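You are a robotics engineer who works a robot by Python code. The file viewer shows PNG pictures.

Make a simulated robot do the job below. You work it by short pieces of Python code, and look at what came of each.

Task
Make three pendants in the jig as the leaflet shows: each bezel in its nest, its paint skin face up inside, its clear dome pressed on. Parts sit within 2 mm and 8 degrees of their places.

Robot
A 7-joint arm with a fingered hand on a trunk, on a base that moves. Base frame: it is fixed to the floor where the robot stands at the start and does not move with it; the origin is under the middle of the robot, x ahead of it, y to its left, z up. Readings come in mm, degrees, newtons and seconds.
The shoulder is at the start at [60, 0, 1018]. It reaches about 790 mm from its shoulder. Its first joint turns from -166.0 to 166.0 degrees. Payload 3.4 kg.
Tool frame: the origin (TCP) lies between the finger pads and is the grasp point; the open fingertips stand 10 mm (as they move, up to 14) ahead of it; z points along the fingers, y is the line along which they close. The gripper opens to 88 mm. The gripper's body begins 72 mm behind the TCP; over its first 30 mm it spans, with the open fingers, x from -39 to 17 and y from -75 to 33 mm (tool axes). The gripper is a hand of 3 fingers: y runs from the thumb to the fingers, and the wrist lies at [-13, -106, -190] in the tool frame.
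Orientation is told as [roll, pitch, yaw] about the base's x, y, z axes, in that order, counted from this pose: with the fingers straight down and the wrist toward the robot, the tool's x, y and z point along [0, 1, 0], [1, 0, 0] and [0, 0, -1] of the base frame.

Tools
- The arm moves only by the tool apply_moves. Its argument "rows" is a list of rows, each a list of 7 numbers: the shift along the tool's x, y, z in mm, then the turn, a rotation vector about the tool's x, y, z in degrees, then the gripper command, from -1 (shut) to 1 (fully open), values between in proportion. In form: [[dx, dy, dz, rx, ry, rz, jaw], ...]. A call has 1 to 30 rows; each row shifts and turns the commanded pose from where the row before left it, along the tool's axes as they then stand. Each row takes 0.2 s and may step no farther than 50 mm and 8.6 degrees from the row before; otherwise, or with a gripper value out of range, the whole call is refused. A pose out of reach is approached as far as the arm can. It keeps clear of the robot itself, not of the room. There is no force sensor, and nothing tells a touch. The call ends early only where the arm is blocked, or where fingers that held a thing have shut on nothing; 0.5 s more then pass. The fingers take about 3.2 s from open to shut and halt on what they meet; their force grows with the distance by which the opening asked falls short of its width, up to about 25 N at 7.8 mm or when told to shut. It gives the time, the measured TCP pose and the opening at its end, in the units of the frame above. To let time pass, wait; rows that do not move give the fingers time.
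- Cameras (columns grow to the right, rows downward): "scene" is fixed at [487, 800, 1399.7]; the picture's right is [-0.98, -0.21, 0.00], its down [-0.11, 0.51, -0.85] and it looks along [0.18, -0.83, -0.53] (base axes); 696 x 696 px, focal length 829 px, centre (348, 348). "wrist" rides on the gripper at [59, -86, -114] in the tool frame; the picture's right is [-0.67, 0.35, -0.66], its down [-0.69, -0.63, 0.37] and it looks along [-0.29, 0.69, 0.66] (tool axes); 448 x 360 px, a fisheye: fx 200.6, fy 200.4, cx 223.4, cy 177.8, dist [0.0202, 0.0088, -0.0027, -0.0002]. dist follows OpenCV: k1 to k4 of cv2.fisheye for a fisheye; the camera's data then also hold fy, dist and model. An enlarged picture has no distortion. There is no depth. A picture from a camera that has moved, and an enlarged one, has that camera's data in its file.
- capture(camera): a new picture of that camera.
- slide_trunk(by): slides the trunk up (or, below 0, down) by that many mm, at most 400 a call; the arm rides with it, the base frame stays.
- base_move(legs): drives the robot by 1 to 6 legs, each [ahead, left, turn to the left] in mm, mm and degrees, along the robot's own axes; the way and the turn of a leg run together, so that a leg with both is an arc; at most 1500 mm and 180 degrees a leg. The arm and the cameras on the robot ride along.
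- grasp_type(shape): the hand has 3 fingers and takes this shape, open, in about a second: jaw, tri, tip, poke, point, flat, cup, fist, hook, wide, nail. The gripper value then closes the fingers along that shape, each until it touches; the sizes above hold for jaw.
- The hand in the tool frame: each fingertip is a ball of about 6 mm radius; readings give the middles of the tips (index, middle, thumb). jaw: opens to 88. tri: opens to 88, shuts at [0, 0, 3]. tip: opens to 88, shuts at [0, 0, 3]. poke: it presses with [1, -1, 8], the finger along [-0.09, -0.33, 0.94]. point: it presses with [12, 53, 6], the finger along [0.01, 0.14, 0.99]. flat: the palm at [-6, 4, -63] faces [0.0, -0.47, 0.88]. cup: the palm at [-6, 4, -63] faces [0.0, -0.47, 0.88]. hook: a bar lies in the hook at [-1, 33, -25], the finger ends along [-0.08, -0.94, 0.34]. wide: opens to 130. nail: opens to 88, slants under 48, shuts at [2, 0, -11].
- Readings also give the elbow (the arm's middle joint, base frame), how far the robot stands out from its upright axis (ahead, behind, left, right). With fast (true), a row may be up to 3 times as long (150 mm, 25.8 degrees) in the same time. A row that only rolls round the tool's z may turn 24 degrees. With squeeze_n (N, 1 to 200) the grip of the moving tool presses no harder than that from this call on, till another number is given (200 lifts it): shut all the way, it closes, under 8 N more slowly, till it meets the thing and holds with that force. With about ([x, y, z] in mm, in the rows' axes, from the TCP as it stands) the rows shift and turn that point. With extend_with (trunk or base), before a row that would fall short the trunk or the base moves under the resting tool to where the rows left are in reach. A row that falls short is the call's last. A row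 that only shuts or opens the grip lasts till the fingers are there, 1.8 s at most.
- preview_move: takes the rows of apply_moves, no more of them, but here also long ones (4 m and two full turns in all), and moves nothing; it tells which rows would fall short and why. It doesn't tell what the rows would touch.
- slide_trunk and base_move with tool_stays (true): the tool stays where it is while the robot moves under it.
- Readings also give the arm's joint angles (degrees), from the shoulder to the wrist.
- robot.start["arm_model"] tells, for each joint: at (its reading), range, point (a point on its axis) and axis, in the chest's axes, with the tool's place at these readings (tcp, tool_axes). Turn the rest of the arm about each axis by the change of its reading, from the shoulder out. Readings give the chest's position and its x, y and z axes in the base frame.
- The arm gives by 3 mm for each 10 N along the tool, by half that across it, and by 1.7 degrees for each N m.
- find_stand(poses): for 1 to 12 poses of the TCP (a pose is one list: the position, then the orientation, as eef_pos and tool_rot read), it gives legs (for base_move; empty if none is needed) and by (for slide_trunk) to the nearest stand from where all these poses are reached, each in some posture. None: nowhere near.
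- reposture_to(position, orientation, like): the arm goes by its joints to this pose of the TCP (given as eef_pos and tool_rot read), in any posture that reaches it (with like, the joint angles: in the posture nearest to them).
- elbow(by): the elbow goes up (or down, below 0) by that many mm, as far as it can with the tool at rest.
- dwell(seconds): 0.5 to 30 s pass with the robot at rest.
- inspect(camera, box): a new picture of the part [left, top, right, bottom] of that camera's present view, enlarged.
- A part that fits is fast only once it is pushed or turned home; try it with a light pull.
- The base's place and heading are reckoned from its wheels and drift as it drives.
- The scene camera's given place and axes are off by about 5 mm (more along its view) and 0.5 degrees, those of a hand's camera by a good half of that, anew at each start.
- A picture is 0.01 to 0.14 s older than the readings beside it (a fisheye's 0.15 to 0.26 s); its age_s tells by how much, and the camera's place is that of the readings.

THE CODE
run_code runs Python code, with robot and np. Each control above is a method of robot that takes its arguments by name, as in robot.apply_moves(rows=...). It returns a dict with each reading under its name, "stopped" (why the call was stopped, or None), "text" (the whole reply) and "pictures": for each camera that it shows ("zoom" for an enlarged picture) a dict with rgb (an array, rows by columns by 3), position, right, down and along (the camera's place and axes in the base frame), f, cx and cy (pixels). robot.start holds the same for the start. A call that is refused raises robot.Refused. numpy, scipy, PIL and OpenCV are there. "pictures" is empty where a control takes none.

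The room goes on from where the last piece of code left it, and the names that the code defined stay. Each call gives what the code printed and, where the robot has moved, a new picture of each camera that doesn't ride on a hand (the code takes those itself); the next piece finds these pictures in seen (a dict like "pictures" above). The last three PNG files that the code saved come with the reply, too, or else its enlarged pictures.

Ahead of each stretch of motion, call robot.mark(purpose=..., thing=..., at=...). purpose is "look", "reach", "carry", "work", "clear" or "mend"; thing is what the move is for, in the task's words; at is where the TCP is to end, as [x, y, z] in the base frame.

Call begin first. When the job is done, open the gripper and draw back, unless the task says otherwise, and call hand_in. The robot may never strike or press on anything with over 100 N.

Request:
begin()

```text
The code runs in /workdir/runs/start0.
time: 0.0
eef_pos: [465.1, 3.1, 1130.7]
tool_rot: [0.0, 0.0, 0.0]
width: 87.7
shape: jaw
fingertips: [[5.1, 49.0, 1.9], [-8.8, 49.6, 3.0], [0.8, -50.2, 1.0]]
joint angles: [-2.2, -9.7, -3.7, 98.5, 0.4, 54.2, -1.7]
elbow: [53.1, -2.7, 1279.4]
trunk travel left (down, up): [-491.0, 99.0]
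robot x, y, heading: [0.4, -3.3, -0.3]
stands out: [529.0, 245.0, 240.0, 236.0]
chest position: [-1.1, -0.5, 1017.3]
chest axes: [[1.0, 0.0, 0.0005], [0.0, 1.0, -0.0005], [-0.0005, 0.0005, 1.0]]
at 0 s; pictures: scene
```

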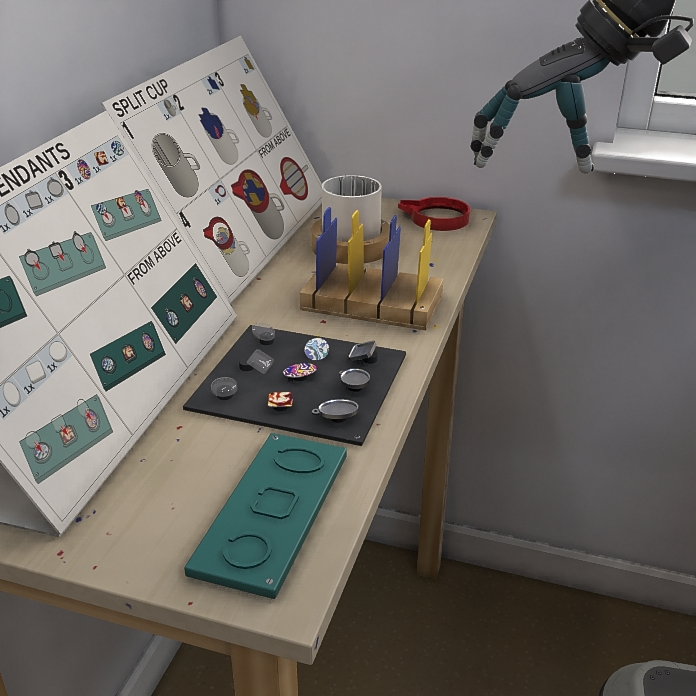

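```python
from PIL import Image
import json
def save(p,name):
    Image.fromarray(p['rgb'].astype('uint8')).save(name)
print(robot.start.keys())
print({k:v for k,v in robot.start.items() if k not in('pictures','text')})
sc=robot.start['pictures']['scene']
print({k:v for k,v in sc.items() if k!='rgb'})
r=robot.inspect(camera='scene',box=[170,300,420,460]);print(r['text']);z1=r['pictures']['zoom'];save(z1,'z1.png')
print({k:v for k,v in z1.items() if k!='rgb'},z1['rgb'].shape)
r=robot.inspect(camera='scene',box=[170,420,370,620]);z2=r['pictures']['zoom'];save(z2,'z2.png')
r=robot.inspect(camera='scene',box=[0,110,250,540]);z3=r['pictures']['zoom'];save(z3,'z3.png')
```

```text
dict_keys(['stopped', 'text', 'time', 'eef_pos', 'tool_rot', 'width', 'shape', 'fingertips', 'joint angles', 'elbow', 'trunk travel left (down, up)', 'robot x, y, heading', 'stands out', 'chest position', 'chest axes', 'pictures', 'arm_model'])
{'stopped': None, 'time': 0.0, 'eef_pos': [465.1, 3.1, 1130.7], 'tool_rot': [0.0, 0.0, 0.0], 'width': 87.7, 'shape': 'jaw', 'fingertips': [[5.1, 49.0, 1.9], [-8.8, 49.6, 3.0], [0.8, -50.2, 1.0]], 'joint angles': [-2.2, -9.7, -3.7, 98.5, 0.4, 54.2, -1.7], 'elbow': [53.1, -2.7, 1279.4], 'trunk travel left (down, up)': [-491.0, 99.0], 'robot x, y, heading': [0.4, -3.3, -0.3], 'stands out': [529.0, 245.0, 240.0, 236.0], 'chest position': [-1.1, -0.5, 1017.3], 'chest axes': [[1.0, 0.0, 0.0005], [0.0, 1.0, -0.0005], [-0.0005, 0.0005, 1.0]], 'arm_model': {'at': [-2.24, -9.7, -3.65, 98.51, 0.4, 54.18, -1.69], 'range': [[-164.0, 164.0], [-84.0, 118.0], [-147.0, 147.0], [2.0, 147.0], [-164.0, 164.0], [-115.0, 115.0], [-172.0, 172.0]], 'point': [[60.5, -0.5, -153.2], [60.5, -0.5, 0.3], [47.4, -1.1, 77.3], [50.6, -3.3, 262.7], [149.3, -6.0, 299.0], [360.4, -11.1, 303.2],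 [402.5, -11.0, 247.2]], 'axis': [[-0.0005, 0.0005, -1.0], [-0.0391, 0.9992, 0.0005], [-0.1678, -0.0071, 0.9858], [0.0237, 0.9997, 0.0113], [0.9995, -0.0239, 0.0199], [0.0236, 0.9996, 0.0183], [0.6014, 0.0004, -0.799]], 'slides': [False, False, False, False, False, False, False], 'tcp': [466.2, 1.7, 113.3], 'tool_axes': [[0.0, 1.0, 0.0005], [1.0, 0.0, -0.0006], [-0.0006, 0.0005, -1.0]]}}
{'position': array([ 487. ,  800. , 1399.7]), 'right': array([-0.9782, -0.2075,  0.    ]), 'down': array([-0.109 ,  0.514 , -0.8508]), 'along': array([ 0.1765, -0.8323, -0.5255]), 'f': 828.6, 'cx': 348.0, 'cy': 348.0, 'age_s': 0.078}
2.78 times; it has an f, cx and cy of its own
{'position': array([ 487. ,  800. , 1399.7]), 'right': array([-0.9782, -0.2075,  0.    ]), 'down': array([-0.109 ,  0.514 , -0.8508]), 'along': array([ 0.1765, -0.8323, -0.5255]), 'f': 2306.9, 'cx': 495.6, 'cy': 258.9, 'age_s': 0.078} (696, 696, 3)
at 0 s; pictures: z1.png, z2.png, z3.png
```

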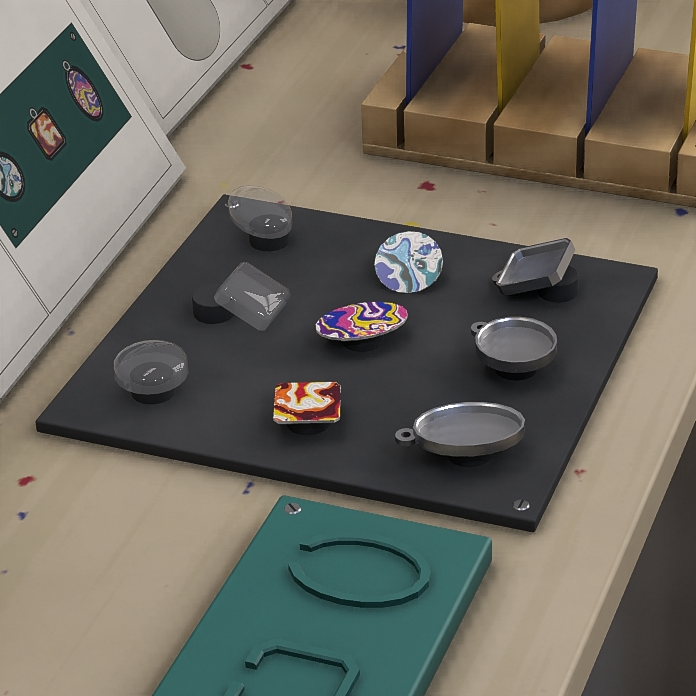

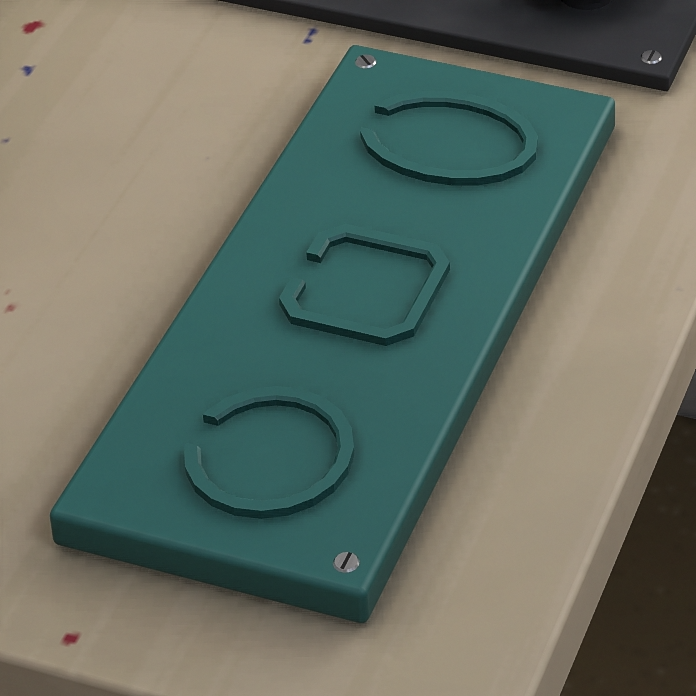

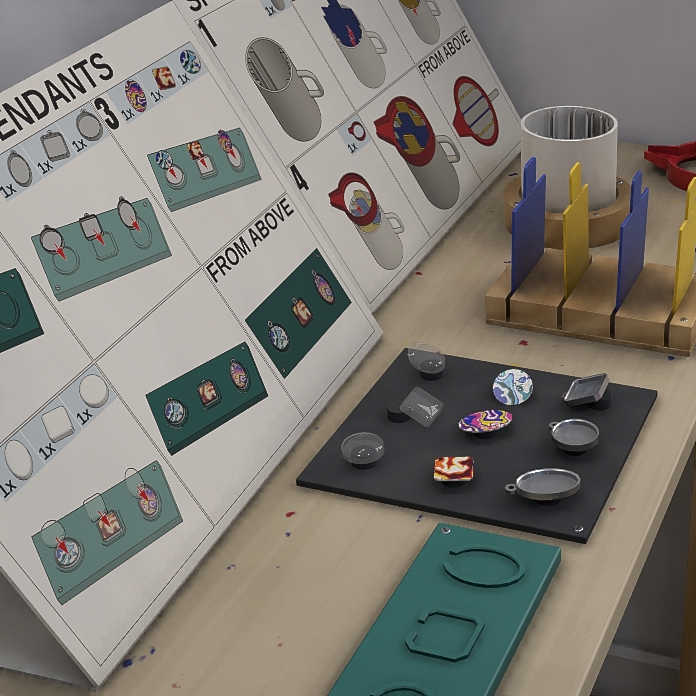

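```python
def zoom(box,name=None,cam='scene'):
    r=robot.inspect(camera=cam,box=list(box));z=r['pictures']['zoom']
    if name: save(z,name)
    return z
za=zoom([285,320,401,436],'za.png')
zb=zoom([195,310,311,426],'zb.png')
zc=zoom([110,230,240,380],'zc.png')
```

```text
at 0 s; pictures: za.png, zb.png, zc.png
```

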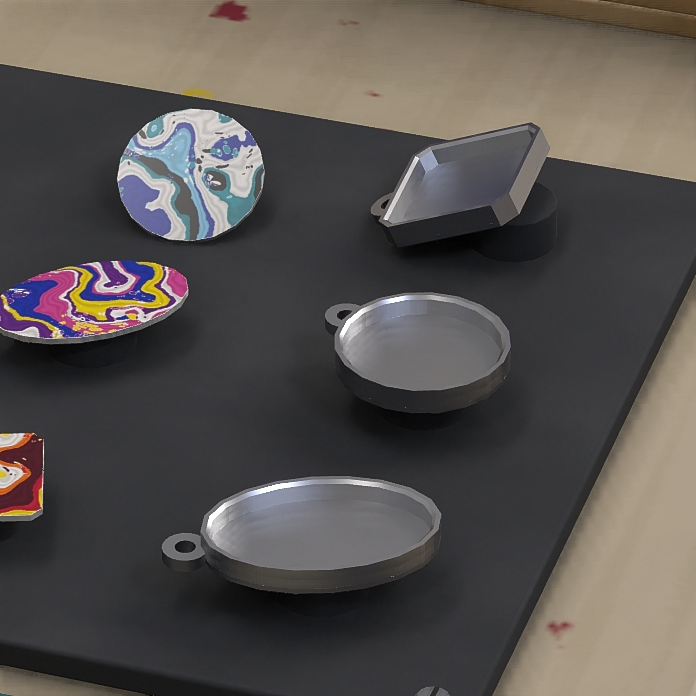

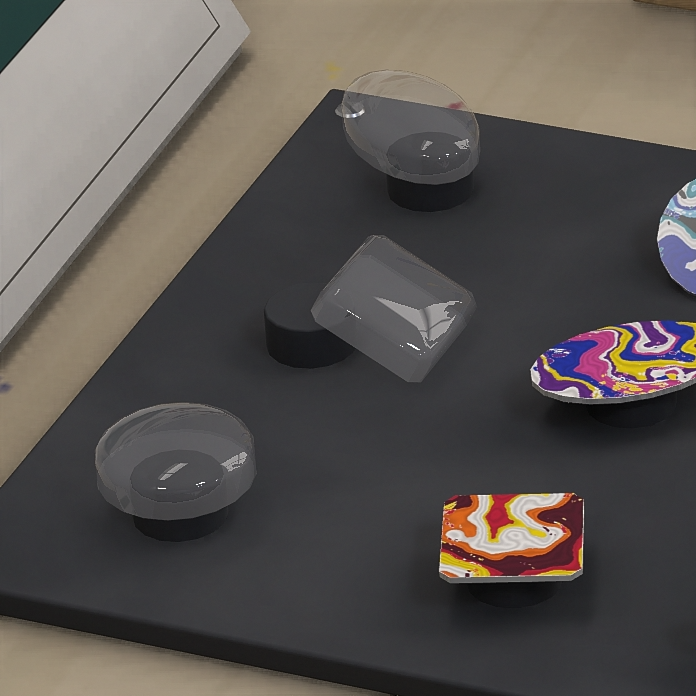

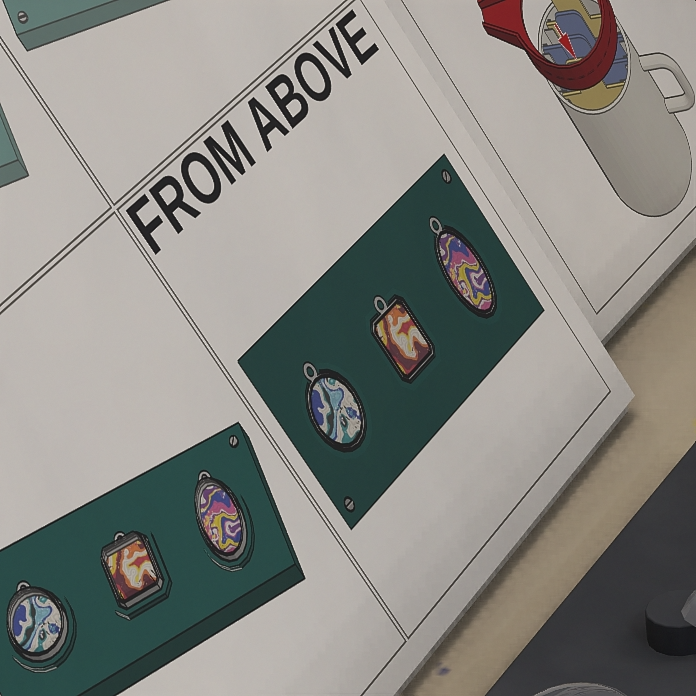

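```python
zd=zoom([0,130,170,310],'zd.png')
ze=zoom([0,300,180,500],'ze.png')
w=robot.capture(camera='wrist')['pictures']['wrist'];print({k:v for k,v in w.items() if k!='rgb'})
Image.fromarray(w['rgb']).resize((896,720),Image.LANCZOS).save('w.png')
```

```text
{'position': array([ 380.1,   62. , 1246.2]), 'right': array([ 0.3491, -0.6686,  0.6566]), 'down': array([-0.63  , -0.6861, -0.3638]), 'along': array([ 0.6938, -0.2866, -0.6608]), 'f': 200.6, 'cx': 223.4, 'cy': 177.8, 'fy': 200.4, 'dist': array([ 0.0202,  0.0088, -0.0027, -0.0002]), 'model': 'fisheye', 'age_s': 0.228}
at 0 s; pictures: zd.png, ze.png, w.png
```

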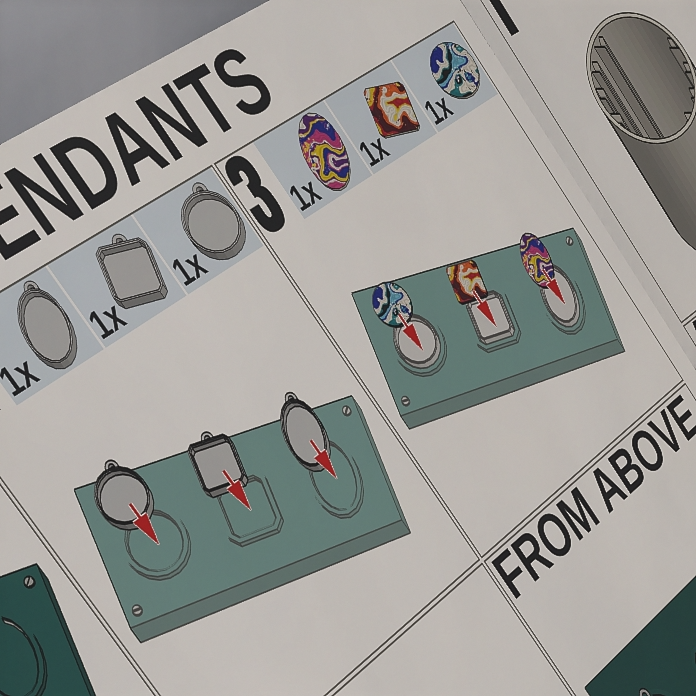

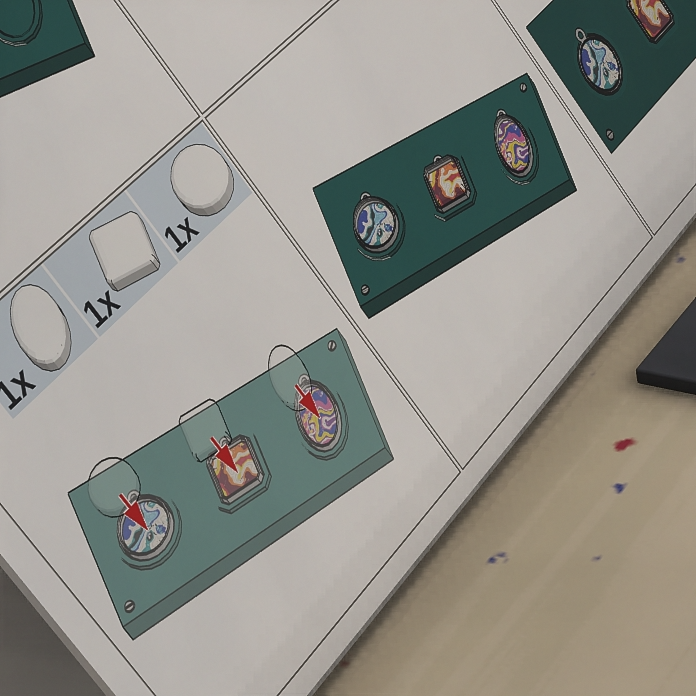

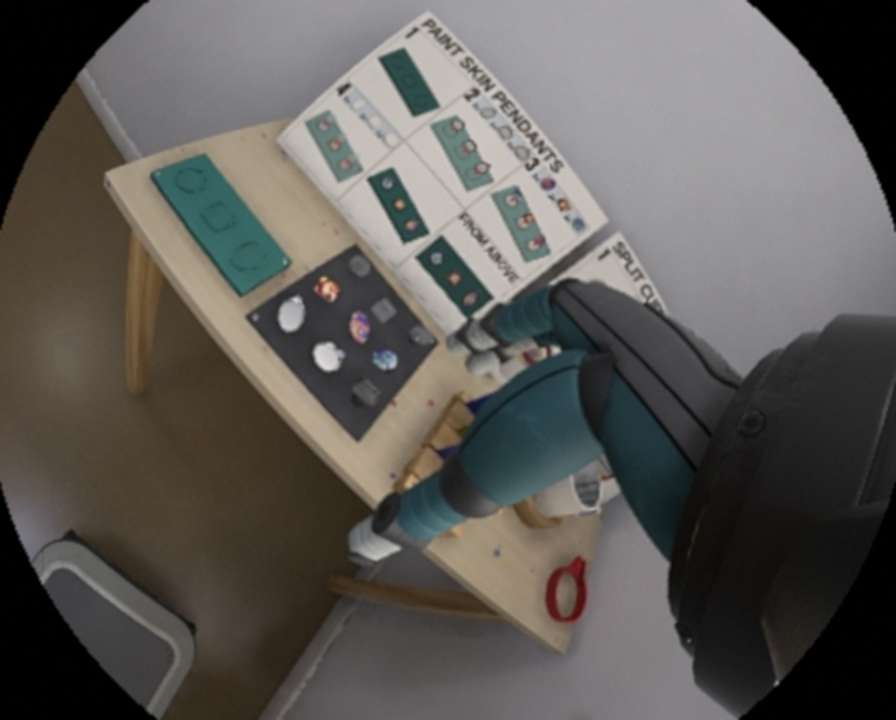

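```python
wa=zoom([115,115,225,225],'wa.png','wrist');print({k:v for k,v in wa.items() if k!='rgb'},wa['rgb'].shape)
wb=zoom([68,70,150,152],'wb.png','wrist');print({k:v for k,v in wb.items() if k!='rgb'})
wc=zoom([135,0,310,175],'wc.png','wrist')
```

```text
{'position': array([ 380.1,   62. , 1246.2]), 'right': array([ 0.3491, -0.6686,  0.6566]), 'down': array([-0.63  , -0.6861, -0.3638]), 'along': array([ 0.6938, -0.2866, -0.6608]), 'f': 717.5, 'cx': 442.0, 'cy': 257.3, 'age_s': 0.228} (448, 448, 3)
{'position': array([ 380.1,   62. , 1246.2]), 'right': array([ 0.3491, -0.6686,  0.6566]), 'down': array([-0.63  , -0.6861, -0.3638]), 'along': array([ 0.6938, -0.2866, -0.6608]), 'f': 639.3, 'cx': 693.4, 'cy': 507.9, 'age_s': 0.228}
at 0 s; pictures: wa.png, wb.png, wc.png
```

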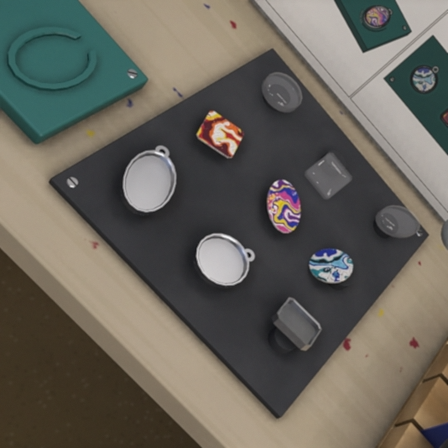

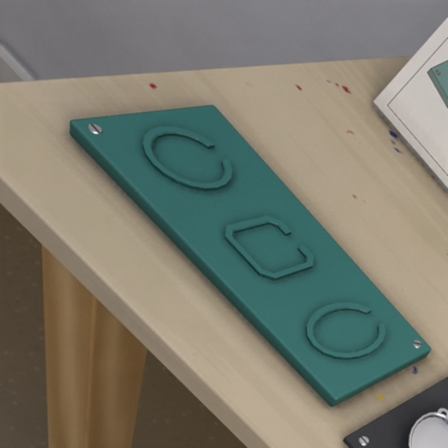

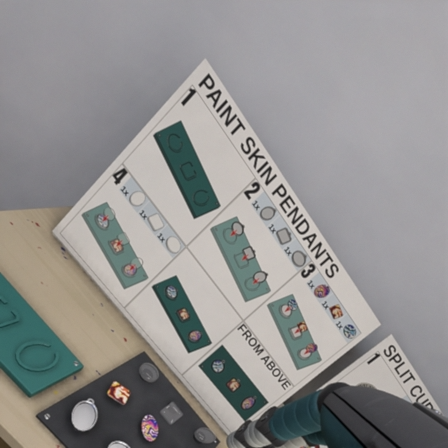

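```python
def axes(p):
    M=np.array([p['right'],p['down'],p['along']]).T
    U,S,Vt=np.linalg.svd(M);return U@Vt
def ray(p,u,v):
    d=axes(p)@np.array([(u-p['cx'])/p['f'],(v-p['cy'])/p['f'],1.]);return np.array(p['position'],float),d/np.linalg.norm(d)
def proj(p,X):
    X=np.atleast_2d(X);c=(X-p['position'])@axes(p)
    return np.stack([p['cx']+p['f']*c[:,0]/c[:,2],p['cy']+p['f']*c[:,1]/c[:,2]],1)
def tri(*obs):
    A=np.zeros((3,3));b=np.zeros(3);rs=[ray(*o) for o in obs]
    for o,d in rs:
        P=np.eye(3)-np.outer(d,d);A+=P;b+=P@o
    X=np.linalg.solve(A,b)
    return X,[float(np.linalg.norm(np.cross(X-o,d))) for o,d in rs]
def onz(p,u,v,z):
    o,d=ray(p,u,v);return o+d*(z-o[2])/d[2]
np.set_printoptions(precision=2,suppress=True,linewidth=150)
for n,o in dict(matA=[(z1,521,505),(wa,72,182)],jig1=[(z2,366,62),(wa,132,73)],jig1b=[(z2,366,62),(wb,417,344)],jig2=[(z2,346,562),(wb,95,129)],matB=[(zb,349,110),(wa,419,232)],
  ovalloop=[(za,184,546),(wa,162,151)],roundloop=[(za,345,314),(wa,249,255)],sqskin=[(zb,512,535),(wa,220,133)],rskin=[(za,191,174),(wa,331,266)],ovskin=[(z1,361,320),(wa,283,206)],
  speck=[(z1,427,186),(wa,347,344)],speck2=[(z1,580,472),(wa,95,245)]).items():
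    print(n,*tri(*o))
```

```text
matA [619.71 114.39 855.59] [3.478237207307068, 3.47823720730685]
jig1 [702.3  142.35 861.7 ] [2.98675636427059, 2.9867563642704478]
jig1b [702.24 142.27 861.55] [3.101305755170879, 3.1013057551709693]
jig2 [651.74 332.62 862.16] [2.814054176252594, 2.8140541762528186]
matB [797.55 -80.82 854.46] [3.361985079466029, 3.3619850794659976]
ovalloop [669.99  94.79 867.15] [3.312621485420261, 3.3126214854198937]
roundloop [657.77  13.44 866.36] [3.5629223868097197, 3.562922386809871]
sqskin [714.24  79.93 865.94] [3.273409601483601, 3.273409601483571]
rskin [700.65 -35.16 863.03] [3.703781574452818, 3.7037815744527376]
ovskin [708.38  17.13 864.73] [3.8411070757075954, 3.84110707570766]
speck [689.19 -85.09 858.49] [24.10907644243404, 24.109076442434183]
speck2 [602.64  81.14 849.51] [3.50823901729515, 3.508239017295095]
at 0 s; pictures: none, as the robot has not moved
```

```python
import time,cv2
h0=zoom([462,65,608,181],'h0.png')
h1=zoom([165,140,310,290],None,'wrist')
def up(p,name,s=2): Image.fromarray(p['rgb']).resize((p['rgb'].shape[1]*s,p['rgb'].shape[0]*s),Image.BICUBIC).save(name)
up(h1,'h1.png')
wd=zoom([150,138,225,213],None,'wrist');up(wd,'wd.png')
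we=zoom([120,115,195,190],None,'wrist')
print(wd['f'],wd['cx'],wd['cy'])
```

```text
1132.8 438.2 237.7
at 0 s; pictures: h0.png, h1.png, wd.png
```

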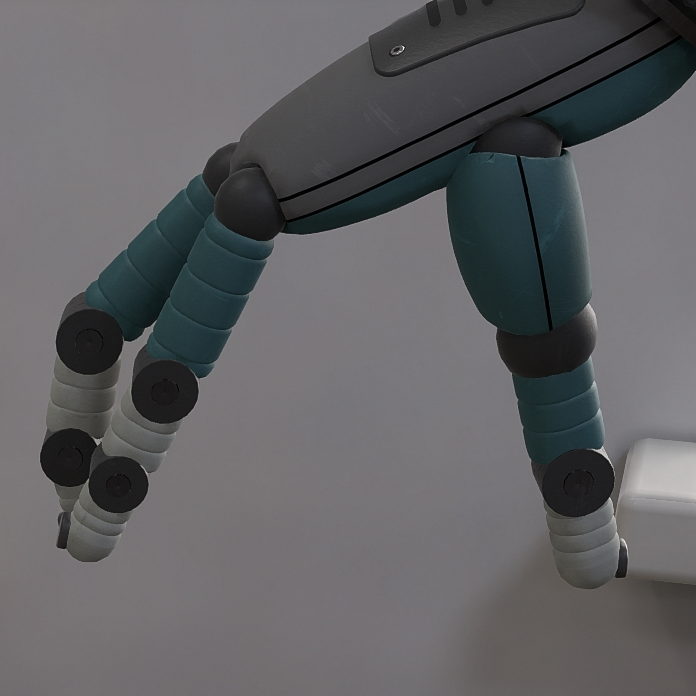

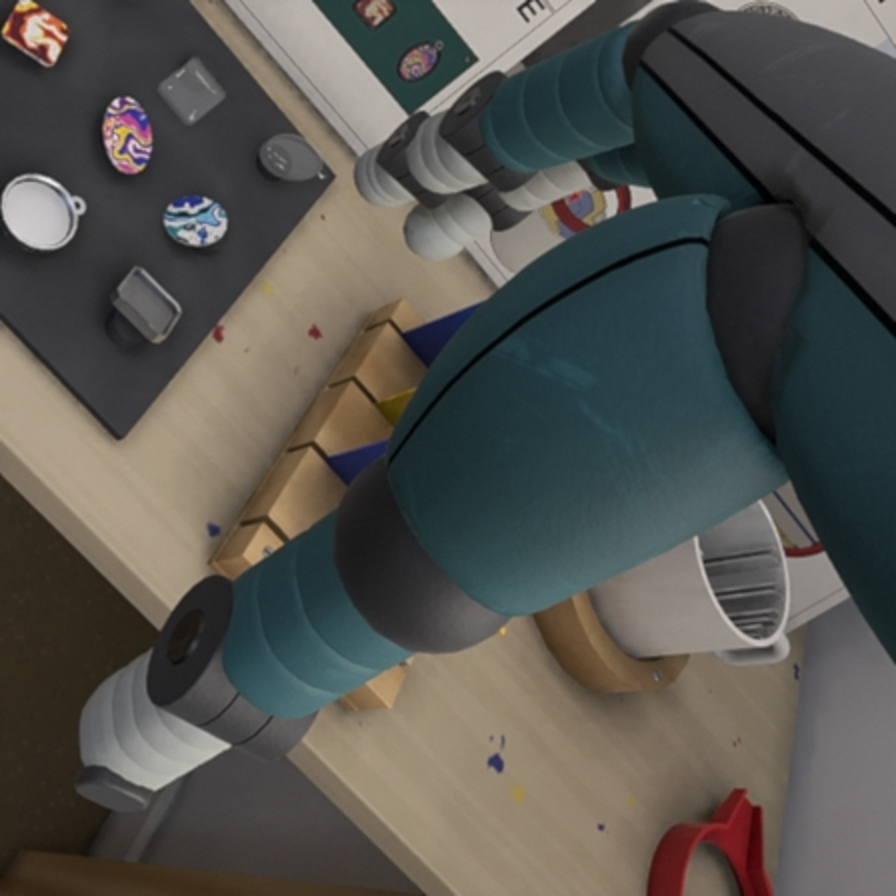

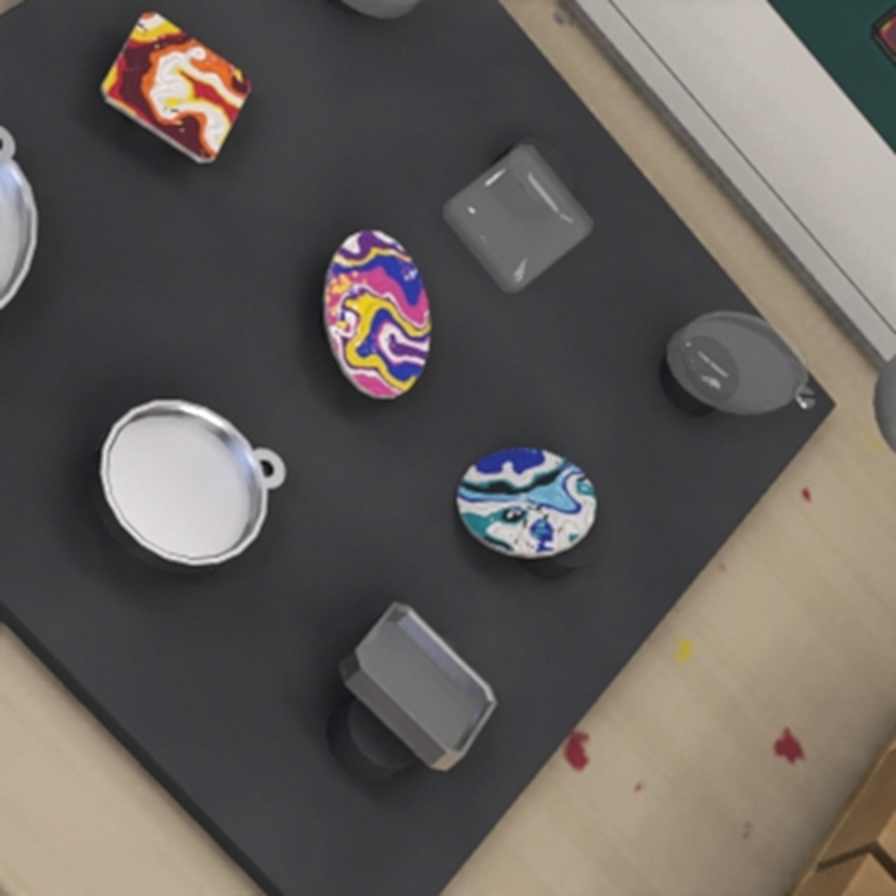

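```python
import pickle
from scipy.spatial.transform import Rotation as Rot
from scipy.optimize import least_squares
R0=np.array([[0,1,0],[1,0,0],[0,0,-1.]]).T
def Rof(rpy): return Rot.from_euler('xyz',rpy,degrees=True).as_matrix()@R0
def rpyof(R): return Rot.from_matrix(R@R0.T).as_euler('xyz',degrees=True)
def fishproj(p,X):
    X=np.atleast_2d(X);c=(X-p['position'])@axes(p)
    r=np.hypot(c[:,0],c[:,1]);th=np.arctan2(r,c[:,2]);k=p['dist']
    td=th*(1+k[0]*th**2+k[1]*th**4+k[2]*th**6+k[3]*th**8)
    return np.stack([p['cx']+p['f']*td*c[:,0]/r,p['cy']+p['fy']*td*c[:,1]/r],1)
def tiles(cam,region,size,step):
    l,t,r,b=region;out=[]
    nx=max(1,int(np.ceil((r-l-size)/step))+1);ny=max(1,int(np.ceil((b-t-size)/step))+1)
    for y in np.linspace(t,b-size,ny):
        for x in np.linspace(l,r-size,nx):
            try: out.append(zoom([int(x),int(y),int(x)+size,int(y)+size],None,cam))
            except robot.Refused as e: pass
    return out
t0=time.time()
S0=tiles('scene',(0,60,500,660),116,100)
print(len(S0),time.time()-t0)
W0=tiles('wrist',(55,10,320,300),60,48)
print(len(W0),time.time()-t0)
def ortho(ts,org,ex,ey,nx,ny,pose=None):
    jj,ii=np.meshgrid(np.arange(nx),np.arange(ny))
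    X=np.array(org)+jj[...,None]*np.array(ex)+ii[...,None]*np.array(ey)
    pos,A=pose if pose is not None else (ts[0]['position'],axes(ts[0]))
    c=((X-pos)@A).astype('float32');ok=c[...,2]>1;a=c[...,0]/np.maximum(c[...,2],1);b=c[...,1]/np.maximum(c[...,2],1)
    out=np.zeros((ny,nx,3),'uint8');best=np.zeros((ny,nx),'float32')
    for p in ts:
        H,W=p['rgb'].shape[:2]
        u=(p['cx']+p['f']*a-PXO).astype('float32');v=(p['cy']+p['f']*b-PXO).astype('float32')
        m=np.minimum(np.minimum(u,W-1-u),np.minimum(v,H-1-v))*ok
        s=m>best
        if s.any():
            im=cv2.remap(p['rgb'],np.clip(u,-5,W+5),np.clip(v,-5,H+5),cv2.INTER_CUBIC);out[s]=im[s];best[s]=m[s]
    return out
PXO=0.5
def top(ts,x0,x1,y0,y1,z,res,pose=None):
    # up=+x, left=+y
    return ortho(ts,[x1,y1,z],[0,-res,0],[-res,0,0],int((y1-y0)/res),int((x1-x0)/res),pose)
Image.fromarray(top(S0,570,860,-130,400,850,0.4)).save('a.png')
Image.fromarray(top(W0,570,860,-130,400,850,0.4)).save('b.png')
```

```text
30 24.37686586380005
36 44.43725919723511
at 0 s; pictures: a.png, b.png
```

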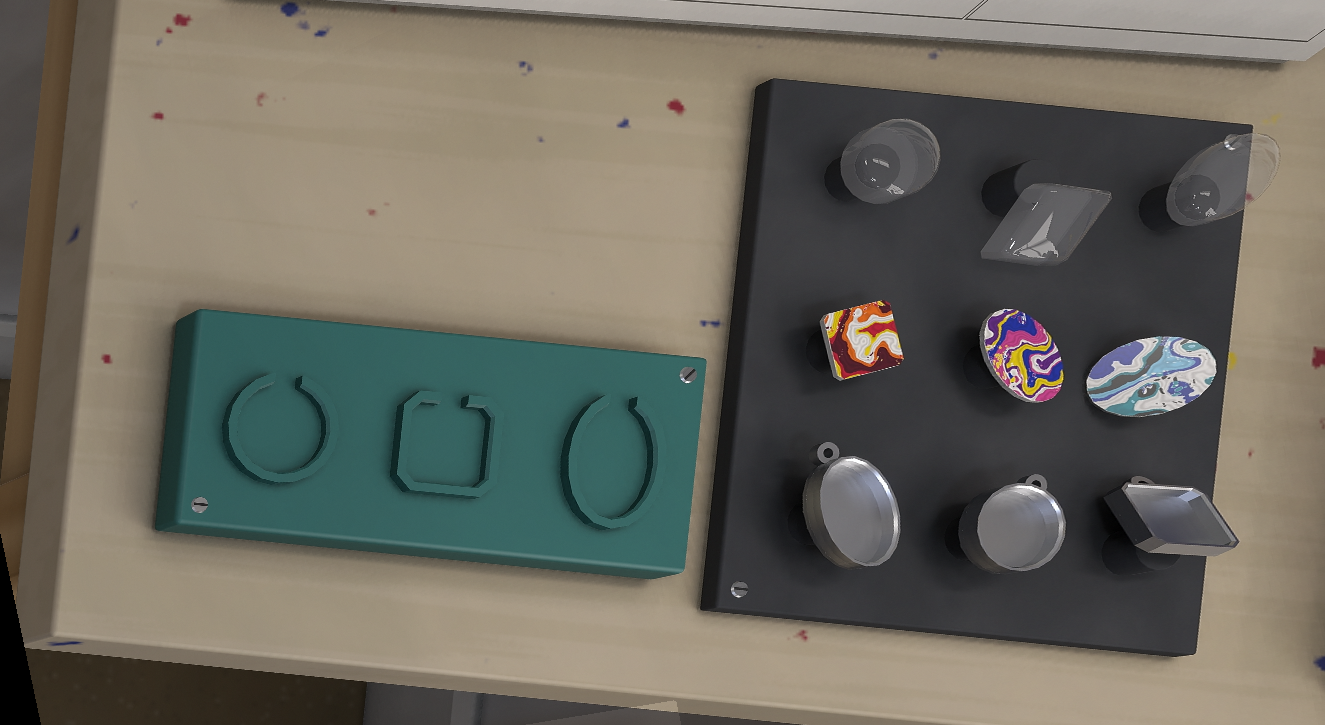

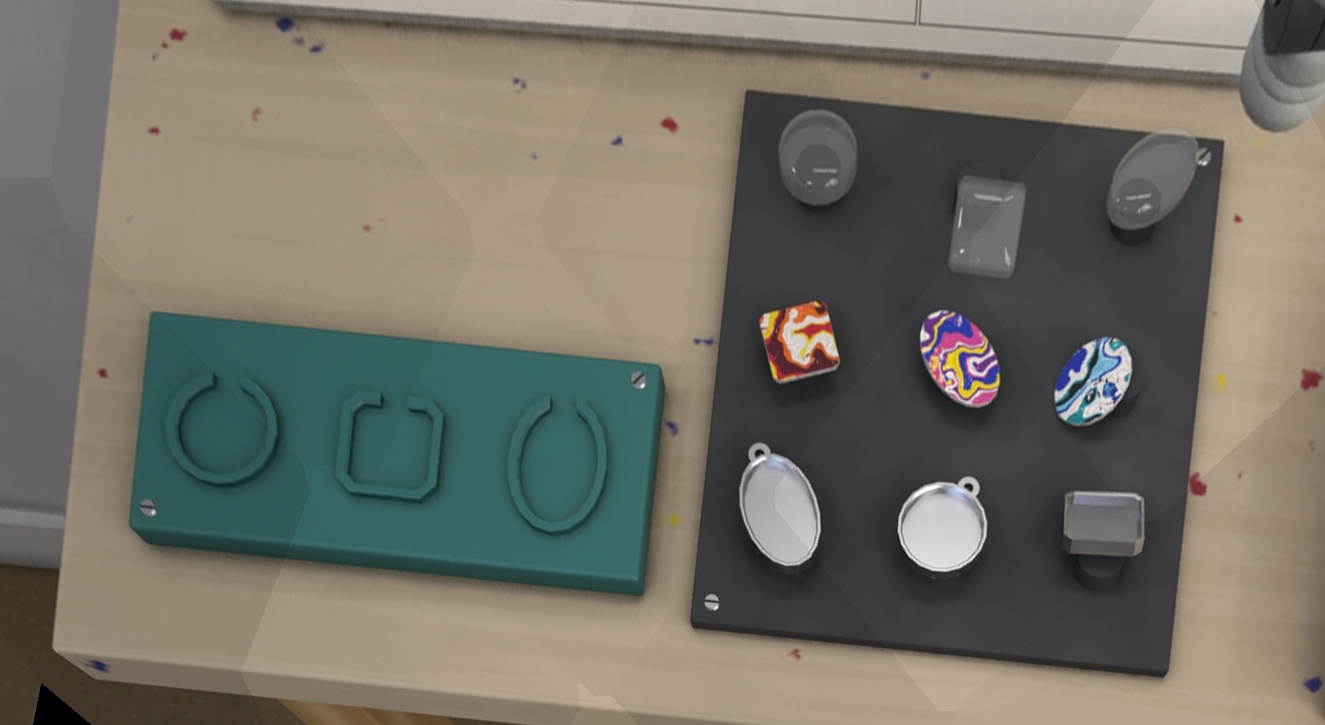

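```python
zc2=zoom([128,245,244,361])
def conv(pa,pb,uv):
    uv=np.array(uv,float);return np.stack([(uv[:,0]-pa['cx'])/pa['f']*pb['f']+pb['cx'],(uv[:,1]-pa['cy'])/pa['f']*pb['f']+pb['cy']],1)
src=conv(zc,zc2,[(238,360),(444,154),(543,310),(351,528)]).astype('float32')
dst=np.array([(0,0),(1230,0),(1230,504),(0,504)],'float32')
leaf=cv2.warpPerspective(zc2['rgb'],cv2.getPerspectiveTransform(src,dst),(1230,504),flags=cv2.INTER_CUBIC)
Image.fromarray(np.clip(leaf*1.4,0,255).astype('uint8')).save('a.png')
Image.fromarray(top(W0,675,740,-65,110,865,0.14)).save('b.png')
Image.fromarray(top(S0,675,740,-65,110,865,0.14)).save('c.png')
```

```text
at 0 s; pictures: a.png, b.png, c.png
```

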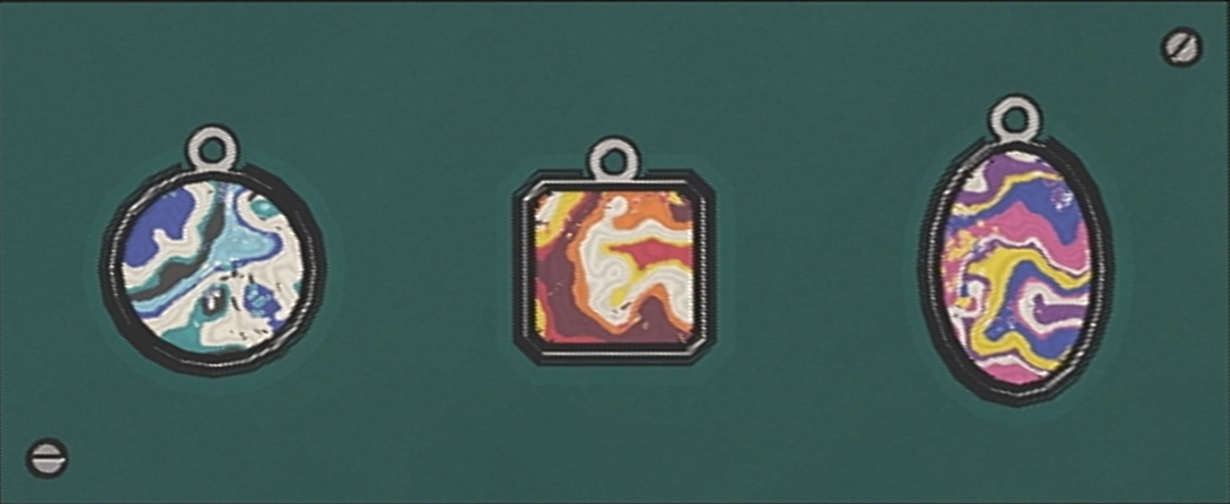

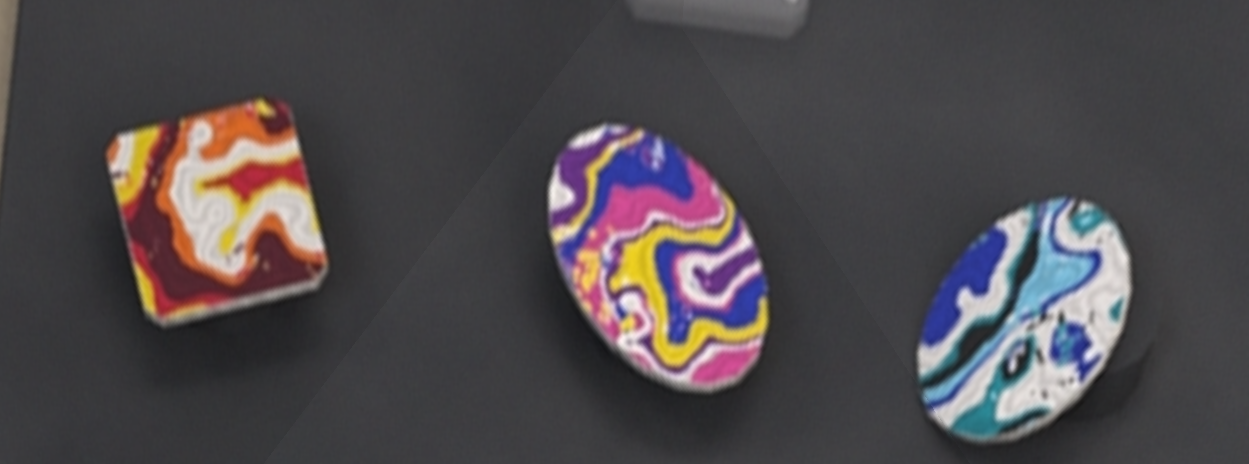

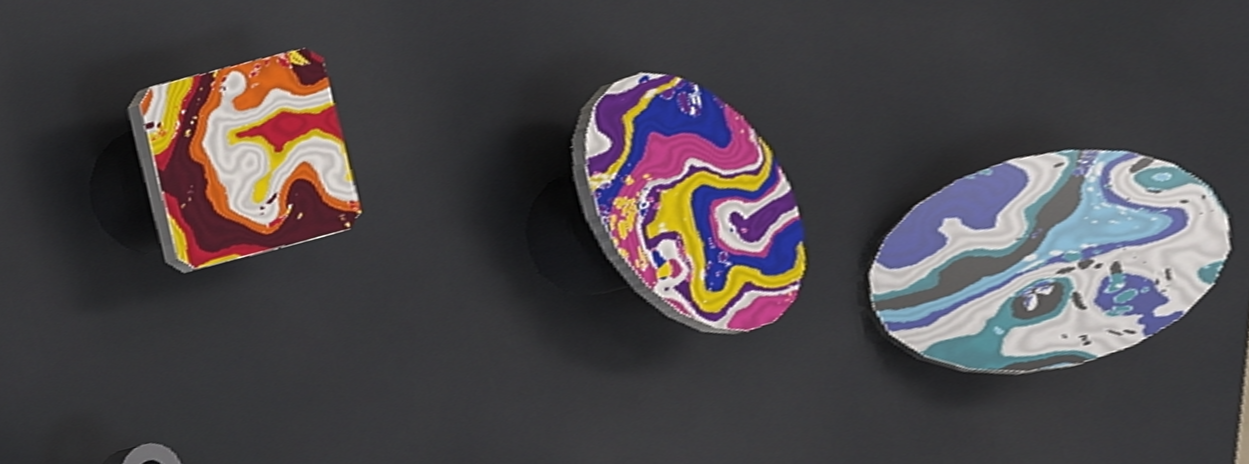

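```python
LA=[(182,20),(290,9),(321,32),(158,116),(524,67),(624,123),(676,106),(540,139),(372,212),(107,358),(710,323),(802,635),(933,55),(1320,357),(1250,453),(261,99)]
LB=[(177,35),(285,24),(317,48),(153,131),(518,84),(617,141),(669,124),(534,156),(367,228),(102,373),(703,342),(795,654),(925,75),(1310,379),(1240,475),(256,114),(672,428),(673,519),(1198,484),(1221,381),(1238,218),(1313,685)]
LM=np.array([[860-.4*v,400-.4*u,850] for u,v in LB])
def pose_of(ts): return (np.array(ts[0]['position'],float),axes(ts[0]))
def patch(ts,X,half,res,pose): return ortho(ts,np.array(X)+[half,half,0],[0,-res,0],[-res,0,0],int(round(2*half/res))+1,int(round(2*half/res))+1,pose)
def chroma(im):
    f=im.astype('float32')+2;s=f.sum(2,keepdims=True);c=(f/s);return c-np.median(c.reshape(-1,3),0)
RES=0.2
TPL=[patch(W0,X,6,RES,pose_of(W0)) for X in LM]
def findlm(ts,pose,i,search=4,X=None,thr=0.8):
    X=LM[i] if X is None else X
    im=patch(ts,X,6+search,RES,pose)
    if (im.sum(2)==0).mean()>0.02: return None
    a=cv2.GaussianBlur(chroma(im),(0,0),1.5);b=cv2.GaussianBlur(chroma(TPL[i]),(0,0),1.5)
    m=cv2.matchTemplate(a,b,cv2.TM_CCOEFF_NORMED);_,mx,_,(u,v)=cv2.minMaxLoc(m)
    if mx<thr or u in(0,m.shape[1]-1) or v in (0,m.shape[0]-1): return None
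    du=.5*(m[v,u-1]-m[v,u+1])/(m[v,u-1]-2*mx+m[v,u+1]);dv=.5*(m[v-1,u]-m[v+1,u])/(m[v-1,u]-2*mx+m[v+1,u])
    P=np.array(X)+[search-(v+dv)*RES,search-(u+du)*RES,0]
    c=(P-pose[0])@pose[1];return c/np.linalg.norm(c),mx,P
def obs_all(ts,pose,search=4,off=(0,0,0),verbose=True):
    o={}
    for i in range(len(LM)):
        r=findlm(ts,pose,i,search,LM[i]+off)
        if r is not None:
            o[i]=r[0]
            if verbose: print(i,round(r[1],2),(r[2]-LM[i])[:2],end=' | ')
    return o
oS=obs_all(S0,pose_of(S0),4,(7,-3,0));print()
oW0=obs_all(W0,pose_of(W0),verbose=False)
poses=[[650,88,868,0,0,105],[643,22,868,0,0,70],[640,-43,866,25,0,90],[680,307,868,0,0,85],[668,175,868,0,0,85],[714,80,868,0,0,105],[708,17,868,0,0,115],[700,-35,865,-25,0,0],[780,75,868,0,0,85],[760,10,868,-25,0,85],[778,-55,868,0,0,55],[680,307,868,0,0,0]]
print(robot.find_stand(poses=poses))
```

```text
0 0.98 [ 5.9  -1.73] | 1 0.98 [ 6.12 -1.91] | 2 0.94 [ 6.24 -1.89] | 3 0.98 [ 5.86 -1.66] | 4 0.93 [ 6.87 -2.48] | 5 0.98 [ 7.07 -2.52] | 6 0.99 [ 7.23 -2.66] | 7 0.9 [ 6.91 -2.47] | 8 0.96 [ 6.43 -2.03] | 9 0.98 [ 5.75 -1.59] | 10 0.98 [ 7.37 -2.65] | 11 0.99 [ 7.49 -2.78] | 12 0.96 [ 8.03 -3.13] | 13 1.0 [ 8.89 -4.47] | 14 0.97 [ 8.73 -4.12] | 15 0.96 [ 6.11 -1.86] | 19 0.85 [ 8.56 -4.45] | 21 1.0 [ 8.74 -4.28] | 
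{'stopped': None, 'text': 'legs: [[300.0, 0.0, 0.0]]\nby: 0.0', 'legs': [[300.0, 0.0, 0.0]], 'by': 0.0, 'pictures': {}}
at 0 s; pictures: scene
```

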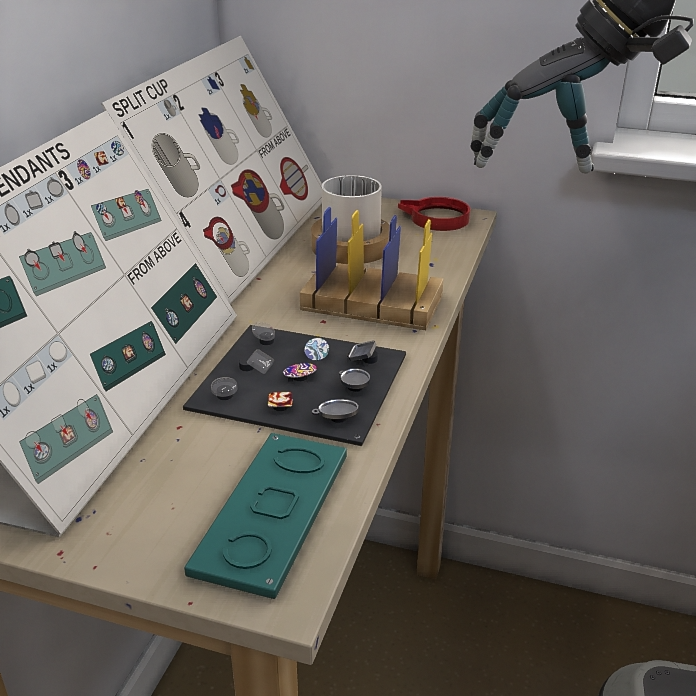

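```python
AM=robot.start['arm_model']
def fk(q,full=False):
    R=np.eye(3);t=np.zeros(3);pts=[]
    for i in range(7):
        a=np.array(AM['axis'][i]);a/=np.linalg.norm(a);p=np.array(AM['point'][i])
        pts.append(R@p+t)
        Ri=Rot.from_rotvec(a*np.radians(q[i]-AM['at'][i])).as_matrix()
        t=R@(p-Ri@p)+t;R=R@Ri
    out=(R@np.array(AM['tcp'])+t,R@np.array(AM['tool_axes']).T)
    return out+(np.array(pts),) if full else out
rng=np.array(AM['range'])
def ik(p,R,chest,q0):
    def f(q):
        a,b=fk(q);return np.r_[a+chest-p,Rot.from_matrix(b@R.T).as_rotvec()*200,0.01*(q-q0),0.01*q[2]]
    s=least_squares(f,q0,bounds=(rng[:,0],rng[:,1]));return s.x,np.linalg.norm(s.fun[:6])
for ch in ([230,60,1017],[280,60,1017]):
    print(ch)
    for P in poses:
        q,e=ik(np.array(P[:3]),Rof(P[3:]),np.array(ch),np.array(AM['at']));print(P,q.round(0),round(e,1),(fk(q,True)[2][3]+ch).round(0))
print(Rof([25,0,90]))
# holder: front corners on table, divider tops
for uv in [(301,306),(427,330)]: print(onz(sc,*uv,850))
for uv,b in [((428,221),(418,302)),((395,218),(381,294)),((329,208),(316,288))]:
    B=onz(sc,*b,872);o,d=ray(sc,*uv);print(B,o+d*(B[1]-35-o[1])/d[1])
print(tri((sc,103,102),(wc,381,329)), tri((sc,237,315),(wa,425,205)))
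```

```text
[230, 60, 1017]
[650, 88, 868, 0, 0, 105] [  22.   27.   14.  104.   29.   68. -129.] 0.0 [ 432.   11. 1233.]
[643, 22, 868, 0, 0, 70] [  27.   18.    4.  117.   44.   56. -122.] 0.0 [ 393.   10. 1254.]
[640, -43, 866, 25, 0, 90] [  33.   46.   12.   78.   17.   92. -109.] 0.0 [ 471.  -51. 1174.]
[680, 307, 868, 0, 0, 85] [  2.  32.  27. 101.  32.  39. -89.] 0.0 [ 453.   68. 1223.]
[668, 175, 868, 0, 0, 85] [  12.   23.   16.  111.   42.   50. -111.] 0.0 [ 422.   40. 1244.]
[714, 80, 868, 0, 0, 105] [  23.   40.   18.   84.   23.   74. -122.] 0.0 [ 473.   -5. 1195.]
[708, 17, 868, 0, 0, 115] [  27.   45.   17.   76.   17.   84. -132.] 0.0 [ 480.  -26. 1178.]
[700, -35, 865, -25, 0, 0] [  5.  12.   0. 130. -99.  17.  80.] 0.0 [ 376.   52. 1265.]
[780, 75, 868, 0, 0, 85] [  22.   47.   18.   72.   26.   67. -105.] 0.0 [ 492.  -10. 1170.]
[760, 10, 868, -25, 0, 85] [  37.   32.   19.  100.   46.   48. -146.] 0.0 [ 430.  -31. 1221.]
[778, -55, 868, 0, 0, 55] [ 36.  43.  15.  79.  32.  57. -98.] 0.0 [ 460.  -51. 1185.]
[680, 307, 868, 0, 0, 0] [-48.  20. -10. 114. -52.  25.  84.] 0.0 [ 376.  147. 1250.]
[280, 60, 1017]
[650, 88, 868, 0, 0, 105] [  19.   18.    8.  117.   33.   67. -135.] 0.0 [ 449.   27. 1254.]
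[643, 22, 868, 0, 0, 70] [  24.   10.   -3.  128.   46.   57. -128.] 0.0 [ 413.   25. 1267.]
[640, -43, 866, 25, 0, 90] [  35.   37.   10.   93.   17.   88. -114.] 0.0 [ 493.  -43. 1205.]
[680, 307, 868, 0, 0, 85] [ -1.  22.  24. 113.  43.  36. -96.] 0.0 [ 468.   75. 1246.]
[668, 175, 868, 0, 0, 85] [   7.   14.    9.  124.   48.   49. -118.] 0.0 [ 435.   53. 1262.]
[714, 80, 868, 0, 0, 105] [  23.   30.   15.  100.   28.   70. -128.] 0.0 [ 491.    5. 1225.]
[708, 17, 868, 0, 0, 115] [  29.   35.   15.   92.   19.   79. -138.] 0.0 [ 498.  -19. 1212.]
[700, -35, 865, -25, 0, 0] [   5.    3.   -1.  142. -109.   17.   90.] 0.0 [ 387.   55. 1276.]
[780, 75, 868, 0, 0, 85] [  24.   37.   17.   90.   31.   62. -112.] 0.0 [ 510.   -7. 1207.]
[760, 10, 868, -25, 0, 85] [  32.   23.   10.  113.   55.   50. -156.] 0.0 [ 456.   -6. 1244.]
[778, -55, 868, 0, 0, 55] [  37.   33.   12.   94.   38.   55. -106.] 0.0 [ 481.  -39. 1216.]
[680, 307, 868, 0, 0, 0] [-44.  14.   1. 123. -62.  29.  97.] 0.0 [ 408.  126. 1262.]
[[-0.91  0.   -0.42]
 [ 0.    1.    0.  ]
 [ 0.42  0.   -0.91]]
[ 757.71 -164.8   850.  ]
[ 579.84 -135.97  850.  ]
[ 597.27 -169.21  872.  ] [ 593.54 -204.21  973.62]
[ 649.42 -181.32  872.  ] [ 638.83 -216.32  968.88]
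[ 739.78 -180.07  872.  ] [ 728.31 -215.07  975.95]
(array([ 989.47, -132.19, 1116.6 ]), [7.472853194958939, 7.472853194958645]) (array([810.84, -68.35, 874.64]), [8.534474160262157, 8.534474160262421])
at 0 s; pictures: none, as the robot has not moved
```

```python
robot.mark(purpose='reach',thing='oval bezel',at=[650,88,870])
st=robot.base_move(legs=[[220,70,0]]);print(st['text'])
def wtiles(pts,size=60,step=50,pad=8):
    w=robot.capture(camera='wrist')['pictures']['wrist']
    uv=fishproj(w,pts);ok=(uv[:,0]>50)&(uv[:,0]<398)&(uv[:,1]>8)&(uv[:,1]<352)&(np.hypot(uv[:,0]-223,uv[:,1]-178)<200)
    uv=uv[ok];out=[];left=np.ones(len(uv),bool)
    while left.any():
        best=None
        for c in uv[left]:
            for dx in (pad,size/2,size-pad):
                for dy in (pad,size/2,size-pad):
                    l=int(np.clip(round(c[0]-dx),0,448-size));t=int(np.clip(round(c[1]-dy),0,360-size))
                    s=left&(uv[:,0]>=l+pad-1)&(uv[:,0]<=l+size-pad+1)&(uv[:,1]>=t+pad-1)&(uv[:,1]<=t+size-pad+1)
                    if best is None or s.sum()>best[0].sum(): best=(s,l,t)
        s,l,t=best;left&=~s
        try: out.append(zoom([l,t,l+size,t+size],None,'wrist'))
        except robot.Refused as e: print(e)
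    return out,w
GRID=np.array([[x,y,862] for x in range(615,801,15) for y in range(-80,345,15) if y<115 or x<735])
W1,w=wtiles(np.r_[LM,GRID]);print(len(W1));up(w,'w.png')
Image.fromarray(top(W1,570,860,-130,400,850,0.4)).save('b.png')
```

```text
time: 1.8
eef_pos: [687.0, 74.9, 1131.3]
tool_rot: [-0.1, -0.1, 0.1]
width: 87.7
shape: jaw
fingertips: [[5.1, 49.0, 1.9], [-8.8, 49.6, 3.0], [0.8, -50.2, 1.0]]
joint angles: [-2.2, -9.8, -3.6, 98.5, 0.3, 54.2, -1.6]
elbow: [271.0, 69.6, 1281.9]
trunk travel left (down, up): [-491.0, 99.0]
robot x, y, heading: [219.3, 69.2, 0.1]
stands out: [528.0, 280.0, 270.0, 270.0]
chest position: [221.1, 71.6, 1017.7]
chest axes: [[1.0, 0.0025, 0.0011], [-0.0025, 1.0, -0.0003], [-0.0011, 0.0003, 1.0]]
16
at 2 s; pictures: scene, w.png, b.png
```

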